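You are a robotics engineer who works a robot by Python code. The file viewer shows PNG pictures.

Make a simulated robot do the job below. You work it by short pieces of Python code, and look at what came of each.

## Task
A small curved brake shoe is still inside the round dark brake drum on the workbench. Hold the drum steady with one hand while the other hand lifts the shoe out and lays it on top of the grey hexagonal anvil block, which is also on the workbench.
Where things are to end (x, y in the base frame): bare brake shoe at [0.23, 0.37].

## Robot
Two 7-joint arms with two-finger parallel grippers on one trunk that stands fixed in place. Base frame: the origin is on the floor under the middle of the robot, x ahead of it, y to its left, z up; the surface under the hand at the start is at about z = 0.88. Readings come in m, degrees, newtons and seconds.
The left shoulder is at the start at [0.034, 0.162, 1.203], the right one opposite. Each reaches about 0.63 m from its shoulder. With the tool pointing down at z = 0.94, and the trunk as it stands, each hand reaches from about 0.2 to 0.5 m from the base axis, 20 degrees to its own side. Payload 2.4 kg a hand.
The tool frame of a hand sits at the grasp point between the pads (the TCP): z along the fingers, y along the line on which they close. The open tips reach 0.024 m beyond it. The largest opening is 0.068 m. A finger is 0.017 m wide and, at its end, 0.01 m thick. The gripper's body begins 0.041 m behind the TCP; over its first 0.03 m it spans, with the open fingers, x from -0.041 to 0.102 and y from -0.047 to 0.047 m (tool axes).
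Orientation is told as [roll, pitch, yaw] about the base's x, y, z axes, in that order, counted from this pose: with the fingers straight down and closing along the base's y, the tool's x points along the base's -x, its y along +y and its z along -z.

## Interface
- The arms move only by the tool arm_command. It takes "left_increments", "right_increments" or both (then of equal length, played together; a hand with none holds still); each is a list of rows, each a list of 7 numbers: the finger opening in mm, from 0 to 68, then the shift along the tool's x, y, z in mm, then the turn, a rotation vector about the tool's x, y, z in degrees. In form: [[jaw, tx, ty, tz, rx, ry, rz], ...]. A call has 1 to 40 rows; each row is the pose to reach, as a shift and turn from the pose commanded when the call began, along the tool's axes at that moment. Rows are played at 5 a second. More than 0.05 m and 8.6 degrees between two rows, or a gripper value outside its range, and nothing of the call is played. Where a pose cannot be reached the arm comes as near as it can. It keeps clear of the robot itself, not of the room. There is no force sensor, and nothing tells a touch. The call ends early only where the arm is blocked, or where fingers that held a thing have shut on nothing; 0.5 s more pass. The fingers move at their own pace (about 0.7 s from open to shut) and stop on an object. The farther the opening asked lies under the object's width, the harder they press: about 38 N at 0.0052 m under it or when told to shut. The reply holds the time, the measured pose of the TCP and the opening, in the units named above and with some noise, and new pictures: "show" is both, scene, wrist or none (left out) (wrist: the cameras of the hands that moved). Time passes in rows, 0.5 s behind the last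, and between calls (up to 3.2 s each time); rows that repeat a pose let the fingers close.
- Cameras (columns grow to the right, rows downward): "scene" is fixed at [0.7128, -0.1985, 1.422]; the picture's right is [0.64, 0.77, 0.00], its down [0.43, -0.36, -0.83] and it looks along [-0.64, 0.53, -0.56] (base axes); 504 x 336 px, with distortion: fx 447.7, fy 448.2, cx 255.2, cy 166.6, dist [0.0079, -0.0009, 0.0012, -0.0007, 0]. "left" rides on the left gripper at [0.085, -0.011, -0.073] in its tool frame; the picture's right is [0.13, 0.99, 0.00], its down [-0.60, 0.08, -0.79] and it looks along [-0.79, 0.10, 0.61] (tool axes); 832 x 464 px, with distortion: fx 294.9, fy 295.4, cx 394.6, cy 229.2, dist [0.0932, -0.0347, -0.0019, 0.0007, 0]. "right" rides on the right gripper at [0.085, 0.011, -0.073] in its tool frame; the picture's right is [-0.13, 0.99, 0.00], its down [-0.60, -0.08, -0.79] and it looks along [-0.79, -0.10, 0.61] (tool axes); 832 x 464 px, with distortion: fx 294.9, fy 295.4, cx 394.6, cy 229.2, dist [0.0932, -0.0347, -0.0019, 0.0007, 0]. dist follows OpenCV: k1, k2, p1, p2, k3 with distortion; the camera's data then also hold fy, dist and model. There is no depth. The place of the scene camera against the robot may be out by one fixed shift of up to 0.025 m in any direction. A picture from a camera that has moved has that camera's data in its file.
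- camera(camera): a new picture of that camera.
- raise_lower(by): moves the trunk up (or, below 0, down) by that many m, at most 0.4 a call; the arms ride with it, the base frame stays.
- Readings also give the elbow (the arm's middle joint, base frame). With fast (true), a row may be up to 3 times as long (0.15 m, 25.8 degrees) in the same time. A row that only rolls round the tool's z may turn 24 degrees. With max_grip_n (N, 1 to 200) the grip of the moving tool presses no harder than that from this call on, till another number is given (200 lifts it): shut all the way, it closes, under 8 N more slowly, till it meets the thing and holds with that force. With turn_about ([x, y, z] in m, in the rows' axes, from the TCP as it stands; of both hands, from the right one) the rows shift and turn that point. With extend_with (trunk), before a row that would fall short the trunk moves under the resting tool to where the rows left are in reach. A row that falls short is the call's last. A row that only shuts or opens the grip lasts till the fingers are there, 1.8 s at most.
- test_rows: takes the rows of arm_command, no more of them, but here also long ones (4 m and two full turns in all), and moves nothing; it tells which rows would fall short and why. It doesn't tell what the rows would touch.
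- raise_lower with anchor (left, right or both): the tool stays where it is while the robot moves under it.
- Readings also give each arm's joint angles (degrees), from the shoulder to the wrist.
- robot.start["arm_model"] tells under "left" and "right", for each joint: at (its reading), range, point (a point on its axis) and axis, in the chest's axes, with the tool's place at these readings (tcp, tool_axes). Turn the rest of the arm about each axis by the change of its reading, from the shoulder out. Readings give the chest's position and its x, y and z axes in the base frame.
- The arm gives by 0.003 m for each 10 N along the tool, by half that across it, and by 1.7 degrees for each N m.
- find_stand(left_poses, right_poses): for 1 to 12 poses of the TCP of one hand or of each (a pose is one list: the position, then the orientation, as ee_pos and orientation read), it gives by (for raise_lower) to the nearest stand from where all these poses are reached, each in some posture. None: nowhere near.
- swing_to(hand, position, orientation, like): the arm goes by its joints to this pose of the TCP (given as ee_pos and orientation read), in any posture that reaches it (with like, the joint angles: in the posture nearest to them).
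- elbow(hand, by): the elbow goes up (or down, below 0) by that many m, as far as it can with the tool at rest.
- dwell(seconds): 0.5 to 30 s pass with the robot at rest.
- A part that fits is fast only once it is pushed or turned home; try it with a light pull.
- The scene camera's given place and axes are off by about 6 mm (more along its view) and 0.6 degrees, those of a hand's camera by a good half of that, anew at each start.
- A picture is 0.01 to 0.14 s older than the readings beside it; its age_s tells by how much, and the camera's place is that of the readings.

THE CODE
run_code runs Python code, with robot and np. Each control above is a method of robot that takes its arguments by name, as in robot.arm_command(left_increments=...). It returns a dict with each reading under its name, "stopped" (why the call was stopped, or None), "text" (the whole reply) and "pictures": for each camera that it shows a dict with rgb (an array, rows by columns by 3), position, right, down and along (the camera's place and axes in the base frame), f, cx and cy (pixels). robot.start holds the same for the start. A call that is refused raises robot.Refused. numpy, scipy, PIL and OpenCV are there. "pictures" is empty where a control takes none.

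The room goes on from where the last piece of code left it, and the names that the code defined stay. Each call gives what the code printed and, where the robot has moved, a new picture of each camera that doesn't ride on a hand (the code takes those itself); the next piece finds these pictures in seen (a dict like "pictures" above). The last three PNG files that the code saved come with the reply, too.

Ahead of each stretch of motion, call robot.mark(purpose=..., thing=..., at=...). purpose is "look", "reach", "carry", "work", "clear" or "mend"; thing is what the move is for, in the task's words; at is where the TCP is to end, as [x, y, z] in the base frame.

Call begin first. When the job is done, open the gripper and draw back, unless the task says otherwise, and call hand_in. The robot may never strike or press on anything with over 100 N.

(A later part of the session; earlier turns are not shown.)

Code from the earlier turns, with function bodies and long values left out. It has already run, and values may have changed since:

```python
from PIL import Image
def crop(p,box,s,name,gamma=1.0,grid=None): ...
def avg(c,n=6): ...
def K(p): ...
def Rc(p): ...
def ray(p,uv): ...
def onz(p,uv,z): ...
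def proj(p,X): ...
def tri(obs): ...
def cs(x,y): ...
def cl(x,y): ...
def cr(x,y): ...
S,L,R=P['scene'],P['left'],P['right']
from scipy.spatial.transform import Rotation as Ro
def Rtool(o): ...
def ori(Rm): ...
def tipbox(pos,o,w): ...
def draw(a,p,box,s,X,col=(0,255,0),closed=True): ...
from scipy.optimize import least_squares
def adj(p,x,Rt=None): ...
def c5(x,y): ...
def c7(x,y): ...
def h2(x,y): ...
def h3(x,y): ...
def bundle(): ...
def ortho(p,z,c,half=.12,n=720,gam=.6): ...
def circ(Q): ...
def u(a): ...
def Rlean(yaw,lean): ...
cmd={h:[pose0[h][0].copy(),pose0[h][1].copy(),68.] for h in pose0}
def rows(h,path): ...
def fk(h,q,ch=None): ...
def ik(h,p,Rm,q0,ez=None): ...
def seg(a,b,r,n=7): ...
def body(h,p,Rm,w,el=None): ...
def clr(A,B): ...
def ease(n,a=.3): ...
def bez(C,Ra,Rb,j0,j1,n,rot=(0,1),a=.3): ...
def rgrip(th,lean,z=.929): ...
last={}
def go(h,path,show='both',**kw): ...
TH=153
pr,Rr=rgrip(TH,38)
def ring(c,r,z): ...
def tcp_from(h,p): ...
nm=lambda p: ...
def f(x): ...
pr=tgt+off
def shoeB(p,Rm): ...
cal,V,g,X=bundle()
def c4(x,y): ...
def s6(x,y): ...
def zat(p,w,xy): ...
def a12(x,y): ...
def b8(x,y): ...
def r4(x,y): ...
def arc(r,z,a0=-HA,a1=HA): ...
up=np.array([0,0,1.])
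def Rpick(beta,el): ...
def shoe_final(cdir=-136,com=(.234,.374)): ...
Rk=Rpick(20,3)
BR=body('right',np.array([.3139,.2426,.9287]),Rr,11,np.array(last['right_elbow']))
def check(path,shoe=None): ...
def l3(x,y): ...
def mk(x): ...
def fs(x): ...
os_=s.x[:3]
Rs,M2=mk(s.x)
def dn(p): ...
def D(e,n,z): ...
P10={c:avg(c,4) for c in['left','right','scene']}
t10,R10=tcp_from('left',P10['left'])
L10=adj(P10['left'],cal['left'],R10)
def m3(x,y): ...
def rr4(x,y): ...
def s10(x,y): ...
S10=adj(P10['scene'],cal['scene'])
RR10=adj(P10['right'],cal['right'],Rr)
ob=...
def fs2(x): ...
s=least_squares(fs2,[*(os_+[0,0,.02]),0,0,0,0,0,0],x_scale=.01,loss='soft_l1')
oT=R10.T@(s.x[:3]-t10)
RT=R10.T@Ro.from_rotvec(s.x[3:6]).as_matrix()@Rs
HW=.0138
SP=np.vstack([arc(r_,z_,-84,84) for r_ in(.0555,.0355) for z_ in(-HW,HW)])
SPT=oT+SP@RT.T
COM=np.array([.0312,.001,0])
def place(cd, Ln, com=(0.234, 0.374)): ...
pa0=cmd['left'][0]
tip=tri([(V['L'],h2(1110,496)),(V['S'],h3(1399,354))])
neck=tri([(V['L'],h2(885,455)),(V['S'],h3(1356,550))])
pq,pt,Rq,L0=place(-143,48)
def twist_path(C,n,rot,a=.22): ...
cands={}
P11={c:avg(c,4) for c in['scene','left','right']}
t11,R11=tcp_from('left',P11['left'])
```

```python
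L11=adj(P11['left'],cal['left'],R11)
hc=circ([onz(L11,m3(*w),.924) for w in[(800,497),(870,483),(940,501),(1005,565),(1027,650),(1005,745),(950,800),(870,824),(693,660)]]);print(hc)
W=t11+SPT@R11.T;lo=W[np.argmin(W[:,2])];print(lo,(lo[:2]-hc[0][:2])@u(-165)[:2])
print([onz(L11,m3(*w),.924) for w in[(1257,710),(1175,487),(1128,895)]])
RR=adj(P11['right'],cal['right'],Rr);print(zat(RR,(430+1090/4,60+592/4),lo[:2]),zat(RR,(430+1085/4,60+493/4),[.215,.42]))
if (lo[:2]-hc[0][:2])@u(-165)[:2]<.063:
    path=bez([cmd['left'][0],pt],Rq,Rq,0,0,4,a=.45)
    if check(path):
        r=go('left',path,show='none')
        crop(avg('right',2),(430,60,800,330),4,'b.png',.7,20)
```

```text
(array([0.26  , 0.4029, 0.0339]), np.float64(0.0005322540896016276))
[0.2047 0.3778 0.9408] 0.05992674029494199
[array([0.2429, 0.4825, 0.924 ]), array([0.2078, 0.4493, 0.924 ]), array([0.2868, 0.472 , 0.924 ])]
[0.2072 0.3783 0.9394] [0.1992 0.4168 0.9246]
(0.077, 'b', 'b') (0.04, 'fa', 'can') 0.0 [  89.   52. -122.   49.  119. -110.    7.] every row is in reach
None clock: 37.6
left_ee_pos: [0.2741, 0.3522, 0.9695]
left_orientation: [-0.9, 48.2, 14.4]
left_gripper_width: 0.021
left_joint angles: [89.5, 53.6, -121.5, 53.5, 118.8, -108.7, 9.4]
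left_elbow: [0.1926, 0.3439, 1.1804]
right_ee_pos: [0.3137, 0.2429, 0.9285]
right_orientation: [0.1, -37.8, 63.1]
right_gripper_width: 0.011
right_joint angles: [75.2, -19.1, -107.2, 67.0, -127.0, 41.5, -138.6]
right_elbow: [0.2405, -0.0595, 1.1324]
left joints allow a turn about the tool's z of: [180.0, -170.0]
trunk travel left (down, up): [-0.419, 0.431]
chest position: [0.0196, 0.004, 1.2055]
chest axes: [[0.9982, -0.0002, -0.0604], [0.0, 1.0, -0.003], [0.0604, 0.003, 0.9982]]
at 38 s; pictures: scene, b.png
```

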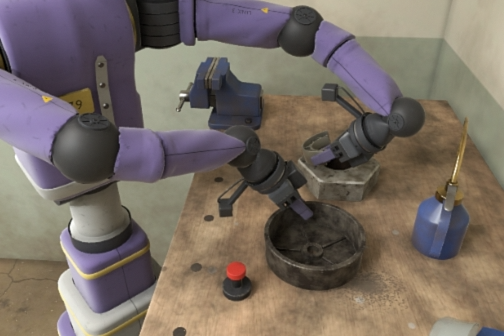

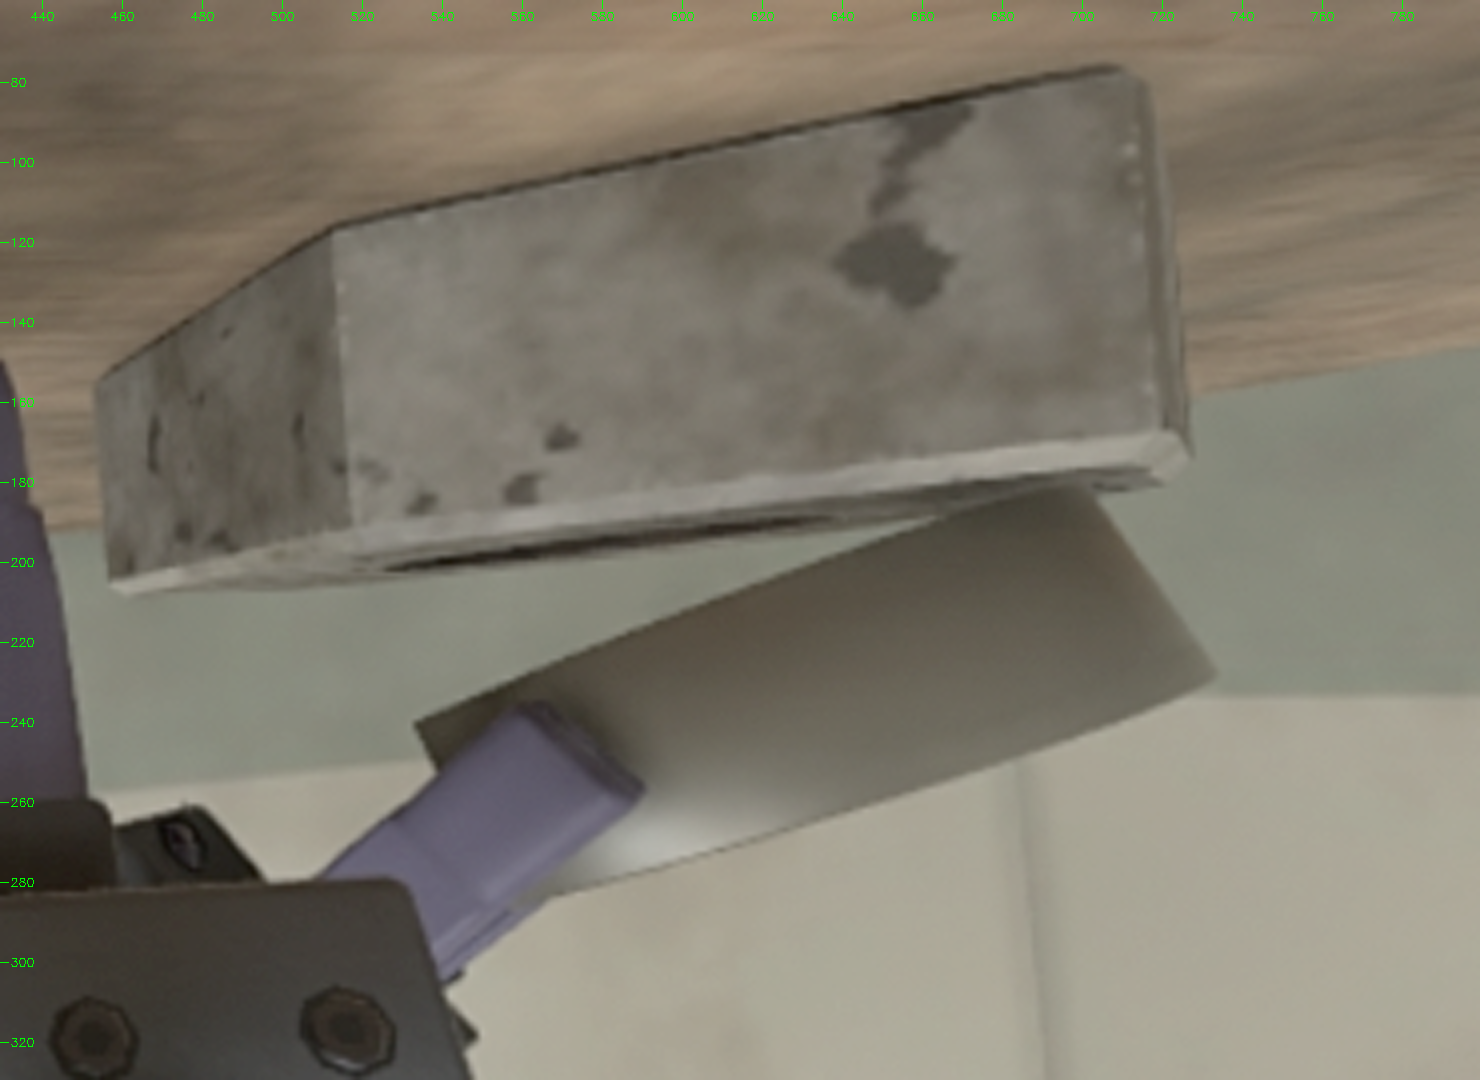

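```python
pe=pq+[-.001,0,.003]
path=bez([pt,(pt+pe)/2+[.002,.0005,.001],pe],Rq,Rq,0,0,8,a=.4)
if check(path):
    r=go('left',path,show='none',max_grip_n=6)
    P12={c:avg(c,3) for c in['scene','left','right']};t12,R12=tcp_from('left',P12['left']);print(pe,t12,ori(R12))
    crop(P12['left'],(180,0,680,300),3,'c.png',.7,20)
    crop(P12['right'],(430,60,800,330),4,'b.png',.7,20)
```

```text
(0.069, 'f', 'f') (0.026, 'fa', 'can') 0 [  83.   46. -121.   37.  120. -110.    0.] every row is in reach
None clock: 39.4
left_ee_pos: [0.2811, 0.3546, 0.9521]
left_orientation: [-1.3, 48.2, 14.0]
left_gripper_width: 0.0217
left_joint angles: [84.0, 48.0, -120.6, 42.3, 119.3, -108.9, 3.6]
left_elbow: [0.205, 0.3233, 1.1633]
right_ee_pos: [0.3136, 0.2429, 0.9285]
right_orientation: [0.1, -37.8, 63.1]
right_gripper_width: 0.011
right_joint angles: [75.2, -19.2, -107.2, 66.7, -126.9, 41.4, -138.8]
right_elbow: [0.2381, -0.0563, 1.1323]
left joints allow a turn about the tool's z of: [170.0, -170.0]
trunk travel left (down, up): [-0.419, 0.431]
chest position: [0.0183, 0.0029, 1.2049]
chest axes: [[0.9982, -0.0001, -0.0601], [0.0, 1.0, -0.0026], [0.0601, 0.0026, 0.9982]]
[0.2818 0.3558 0.9507] [0.283  0.3535 0.9535] [-1.2239 48.3549 13.9732]
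at 39 s; pictures: scene, c.png, b.png
```

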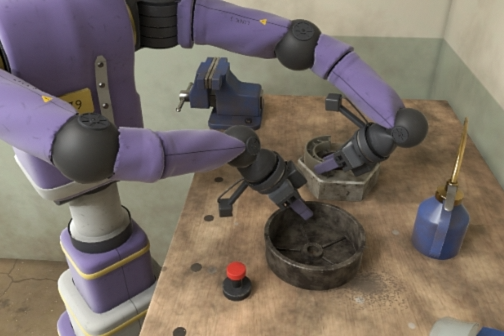

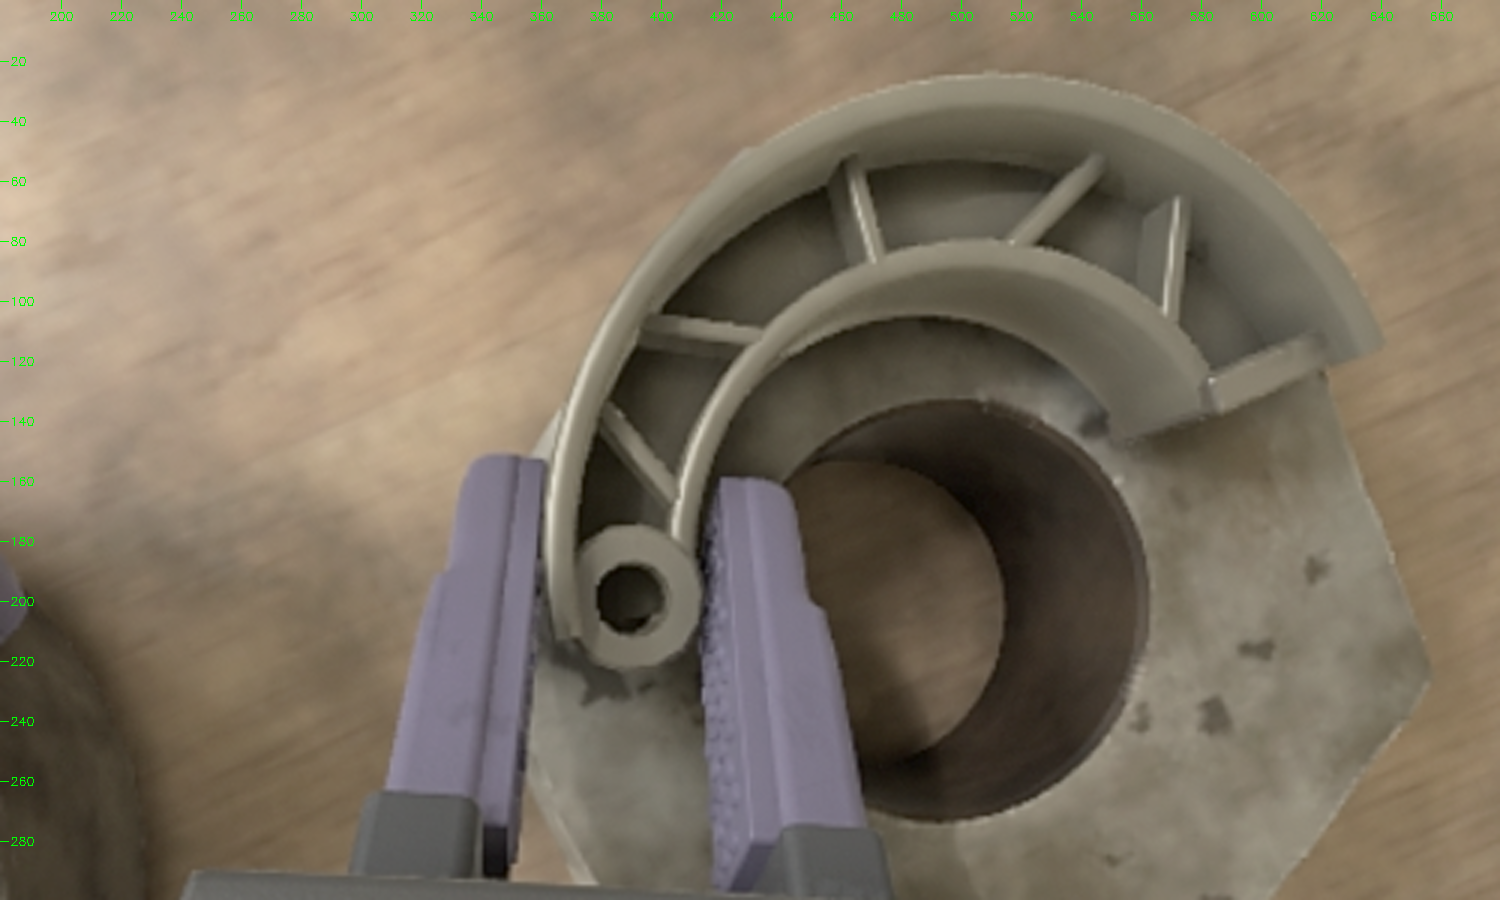

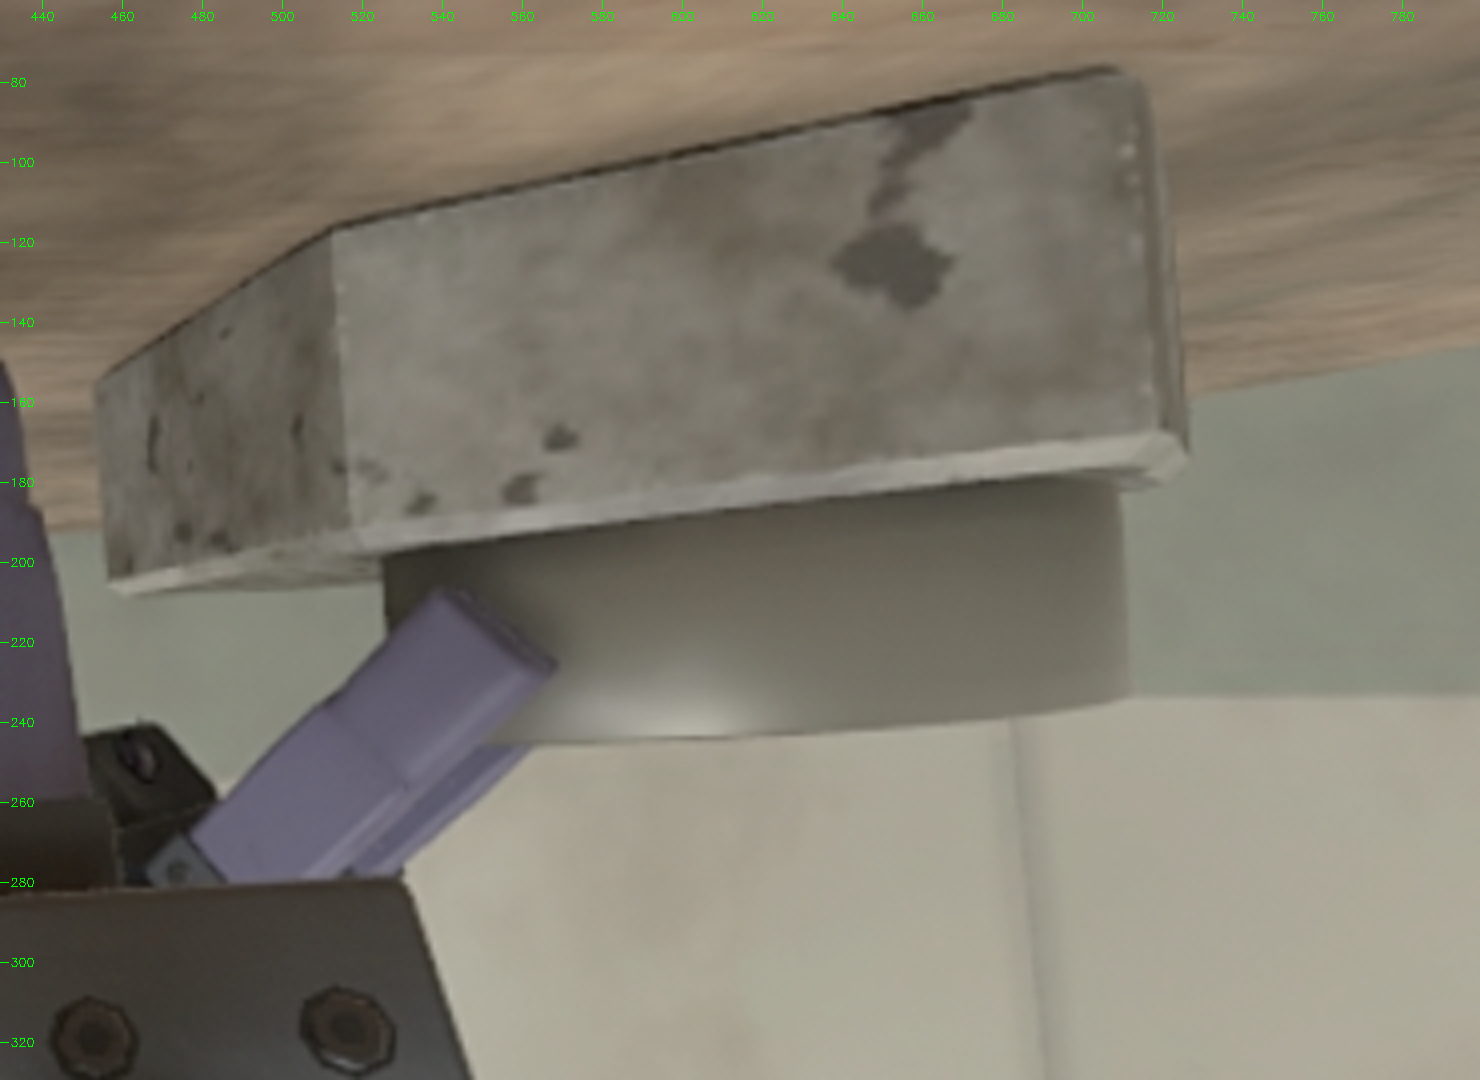

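```python
pu=pe+[.01,0,.11];Ru=Rtool([0,25,14])
path=[(pe,Rq,42)]+bez([pe,pe+[0,0,.05],pu],Rq,Ru,42,60,9,rot=(.15,1),a=.4)
if check(path):
    robot.mark(purpose='clear',thing='brake shoe',at=[float(v) for v in pu])
    r=go('left',path,show='none')
    P13={c:avg(c,3) for c in['scene','left','right']};t13,R13=tcp_from('left',P13['left'])
    L13=adj(P13['left'],cal['left'],R13);S13=adj(P13['scene'],cal['scene'])
    crop(L13,(130,0,730,320),3,'c.png',.7,20)
    Image.fromarray(np.hstack([ortho(L13,.950,[.25,.39]),ortho(S13,.950,[.25,.39])])).save('a.png')
```

```text
(0.059, 'f', 'f') (0.026, 'fa', 'can') 5.7 [ 113.   69. -115.   79.  108. -108.   23.] every row is in reach
None clock: 42.6
left_ee_pos: [0.2912, 0.3546, 1.0598]
left_orientation: [0.0, 25.0, 14.0]
left_gripper_width: 0.06
left_joint angles: [114.1, 70.8, -116.1, 82.9, 107.5, -107.1, 25.3]
left_elbow: [0.1338, 0.3827, 1.2305]
right_ee_pos: [0.3137, 0.243, 0.9285]
right_orientation: [0.2, -37.8, 63.0]
right_gripper_width: 0.011
right_joint angles: [75.0, -19.0, -107.3, 66.7, -127.0, 41.2, -138.8]
right_elbow: [0.2388, -0.0629, 1.1344]
left joints allow a turn about the tool's z of: [190.0, -150.0]
trunk travel left (down, up): [-0.419, 0.431]
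chest position: [0.0185, 0.005, 1.2077]
chest axes: [[0.9982, -0.0001, -0.0597], [-0.0001, 1.0, -0.0033], [0.0597, 0.0033, 0.9982]]
at 43 s; pictures: scene, c.png, a.png
```

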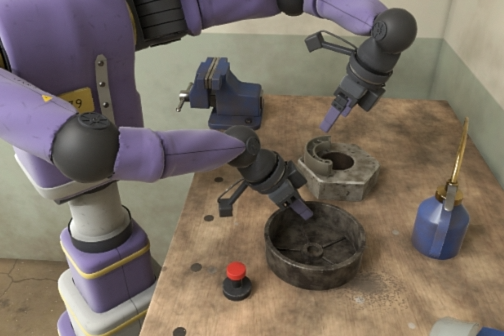

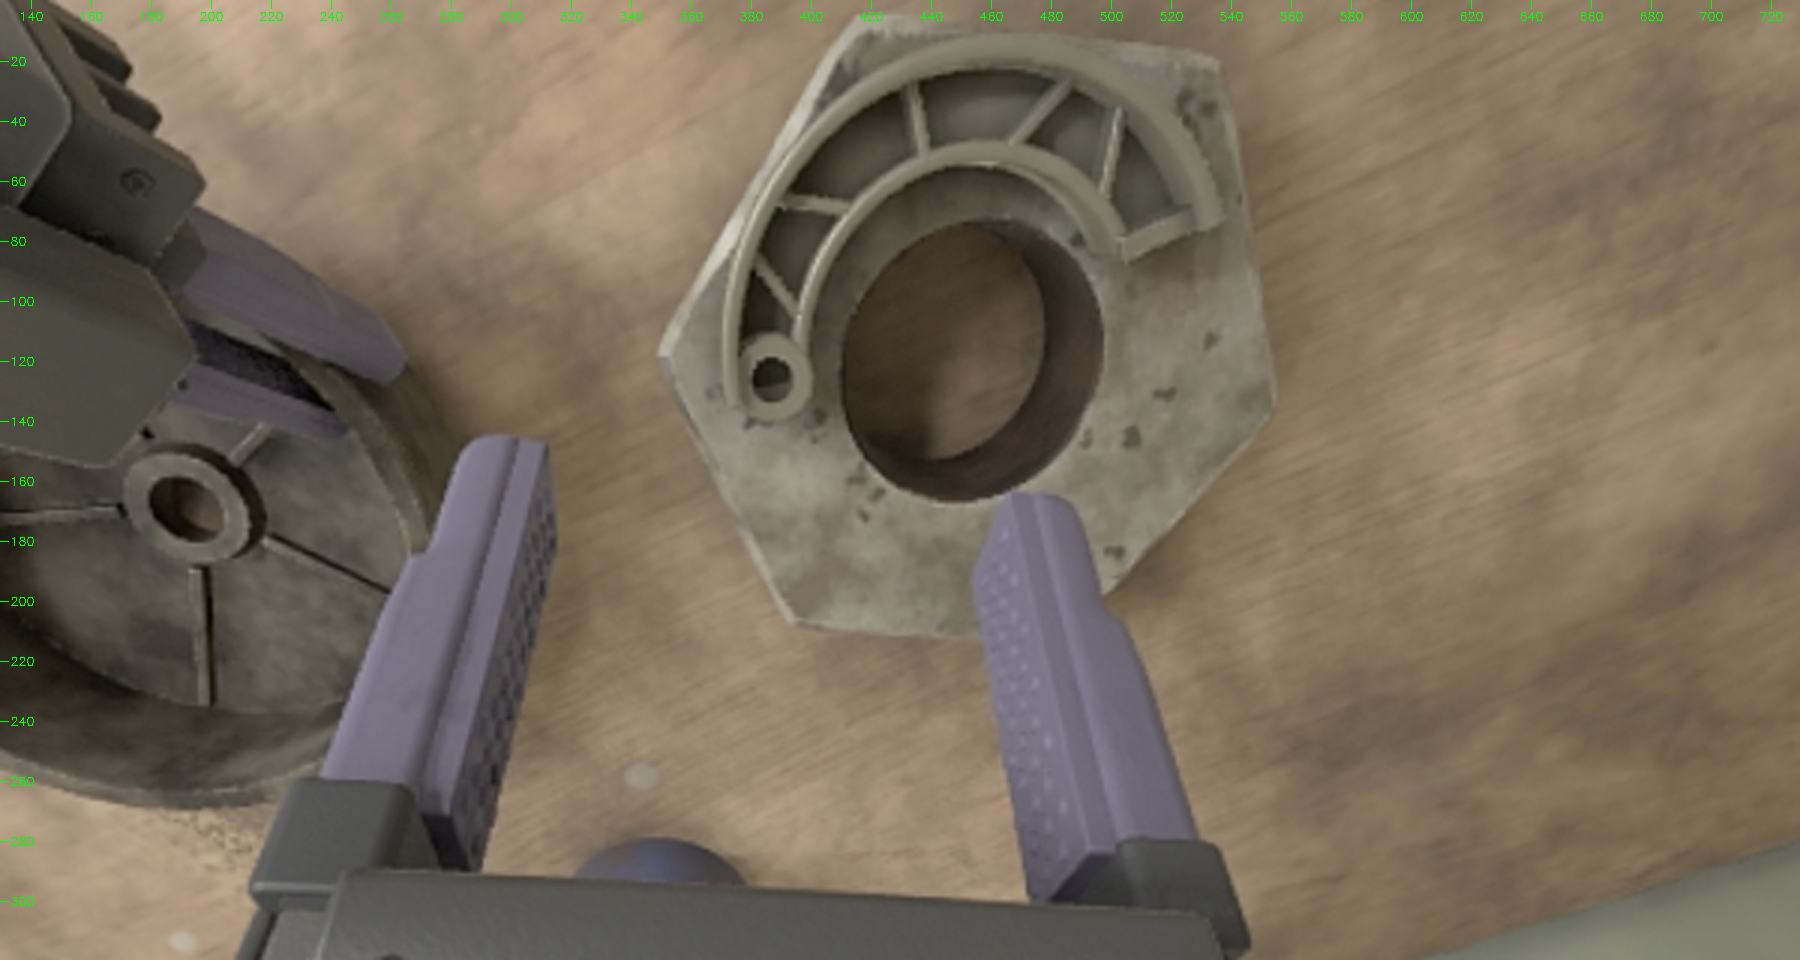

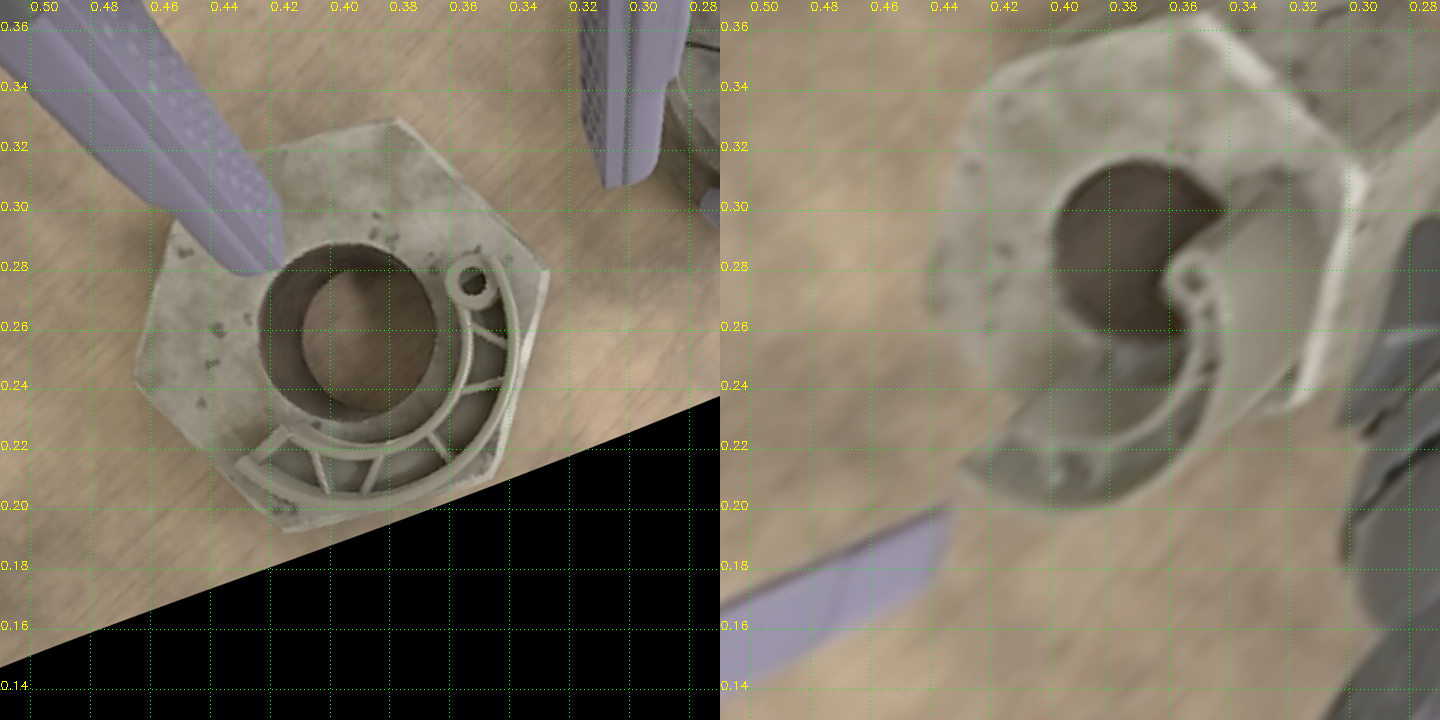

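```python
pb=pr+[0,0,.12]-.09*u(TH-90)+[.02,0,0];Rb=Rtool([0,-25,55])
path=[(pr,Rr,36)]+bez([pr,pr+[0,0,.06]-.01*u(TH-90),pb],Rr,Rb,36,60,10,rot=(.15,1),a=.4)
BL=body('left',*cmd['left'],np.array(last['left_elbow']))
print(min(clr(body('right',p,Rm,w),BL) for p,Rm,w in path))
t=robot.test_rows(right_increments=rows('right',path))['text'];print(t)
if t.startswith('every'):
    robot.mark(purpose='clear',thing='brake drum',at=[float(v) for v in pb])
    r=go('right',path,show='none')
    SF=avg('scene',4);LF=avg('left',3);LF=adj(LF,cal['left'],tcp_from('left',LF)[1])
    Image.fromarray(np.hstack([crop(S,(200,100,504,336),3,None,.8),crop(SF,(200,100,504,336),3,None,.8)])).save('a.png')
    Image.fromarray(ortho(LF,.950,[.25,.39])).save('b.png')
    cf=circ([onz(L13,l3(*w),.9515) for w in[(726,400),(728,270),(780,160),(880,72),(1000,37),(1120,72),(1190,140),(1224,220)]])[0]
    ends=[onz(L13,l3(*w),.9515)[:2]-cf[:2] for w in[(726,404),(1224,222)]];ch=ends[0]-ends[1];m=np.array([ch[1],-ch[0]]);m/=np.linalg.norm(m);print(cf,cf[:2]+.031*m)
```

```text
(0.067, 'b', 'f')
every row is in reach
None clock: 45.8
left_ee_pos: [0.2917, 0.3546, 1.0597]
left_orientation: [0.0, 25.0, 14.0]
left_gripper_width: 0.06
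left_joint angles: [114.0, 70.7, -116.1, 82.6, 107.5, -107.1, 25.1]
left_elbow: [0.1338, 0.3827, 1.2305]
right_ee_pos: [0.2929, 0.1618, 1.0498]
right_orientation: [0.1, -24.9, 55.2]
right_gripper_width: 0.0614
right_joint angles: [96.6, -4.1, -93.9, 98.7, -106.8, 68.9, -128.3]
right_elbow: [0.27, -0.1185, 1.2171]
right joints allow a turn about the tool's z of: [320.0, -40.0]
trunk travel left (down, up): [-0.419, 0.431]
chest position: [0.0186, 0.0045, 1.2077]
chest axes: [[0.9982, -0.0002, -0.0597], [0.0, 1.0, -0.0029], [0.0597, 0.0029, 0.9982]]
[0.2566 0.3928 0.0564] [0.2323 0.3736]
at 46 s; pictures: scene, a.png, b.png
```

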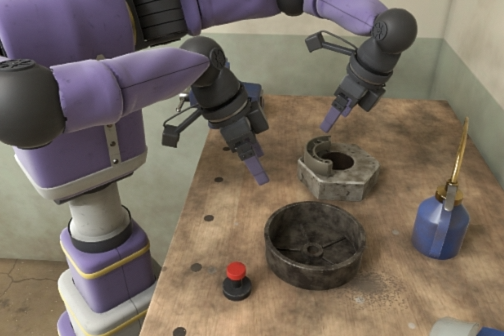

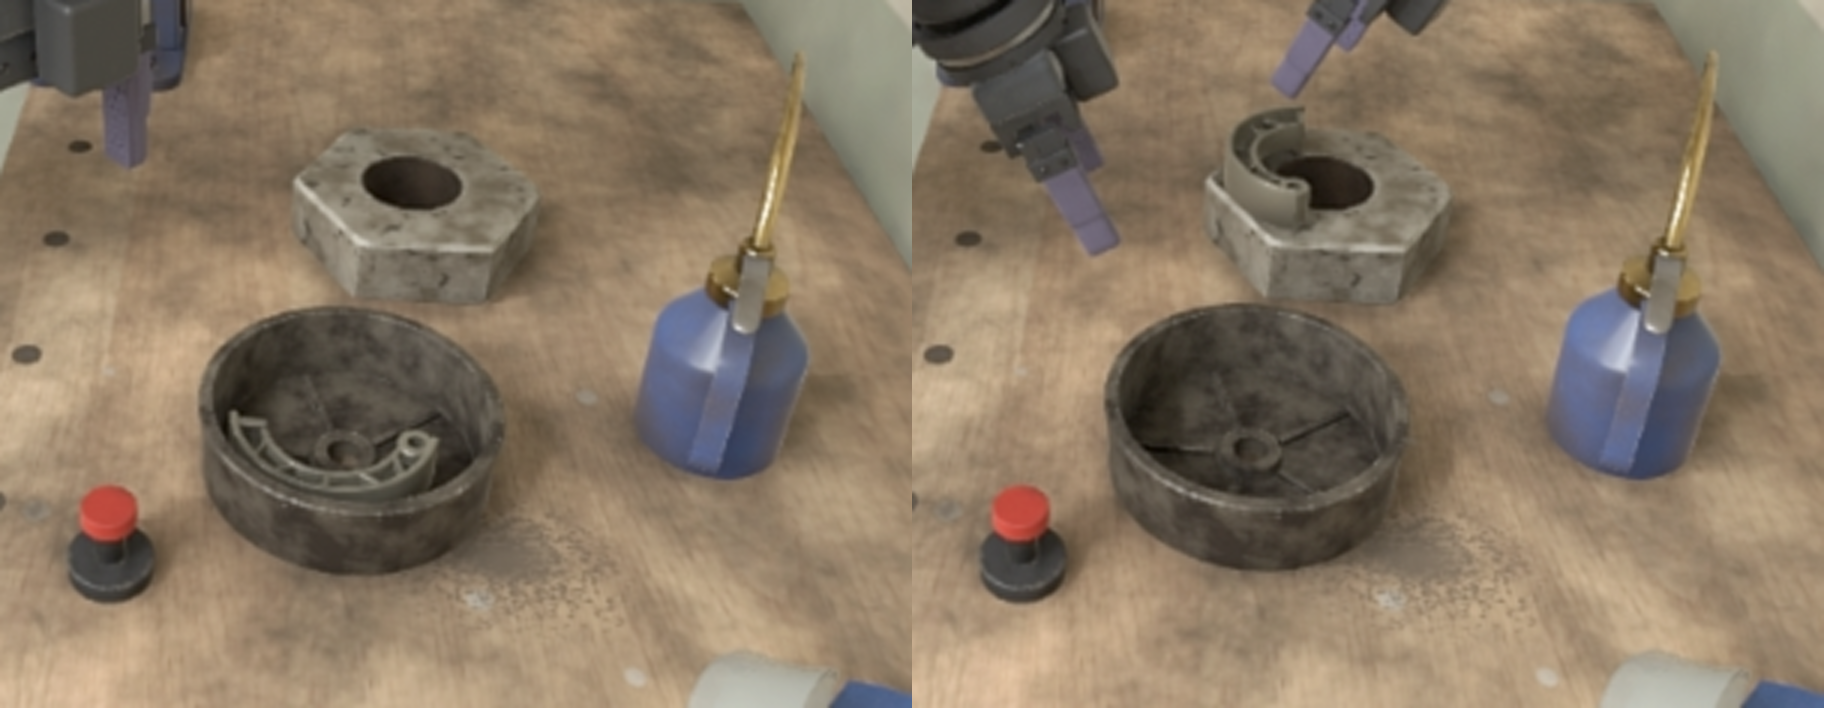

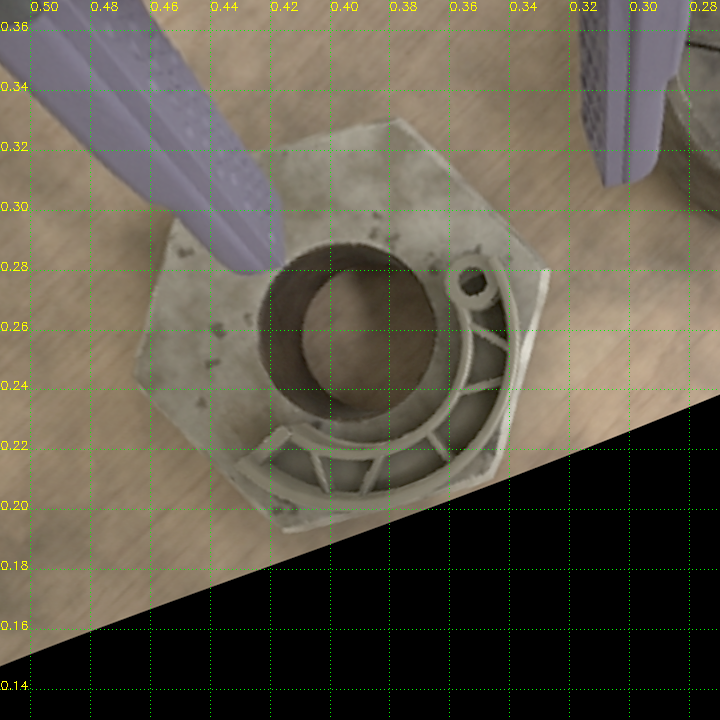

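Request:
hand_in()

```text
Handed in.
```

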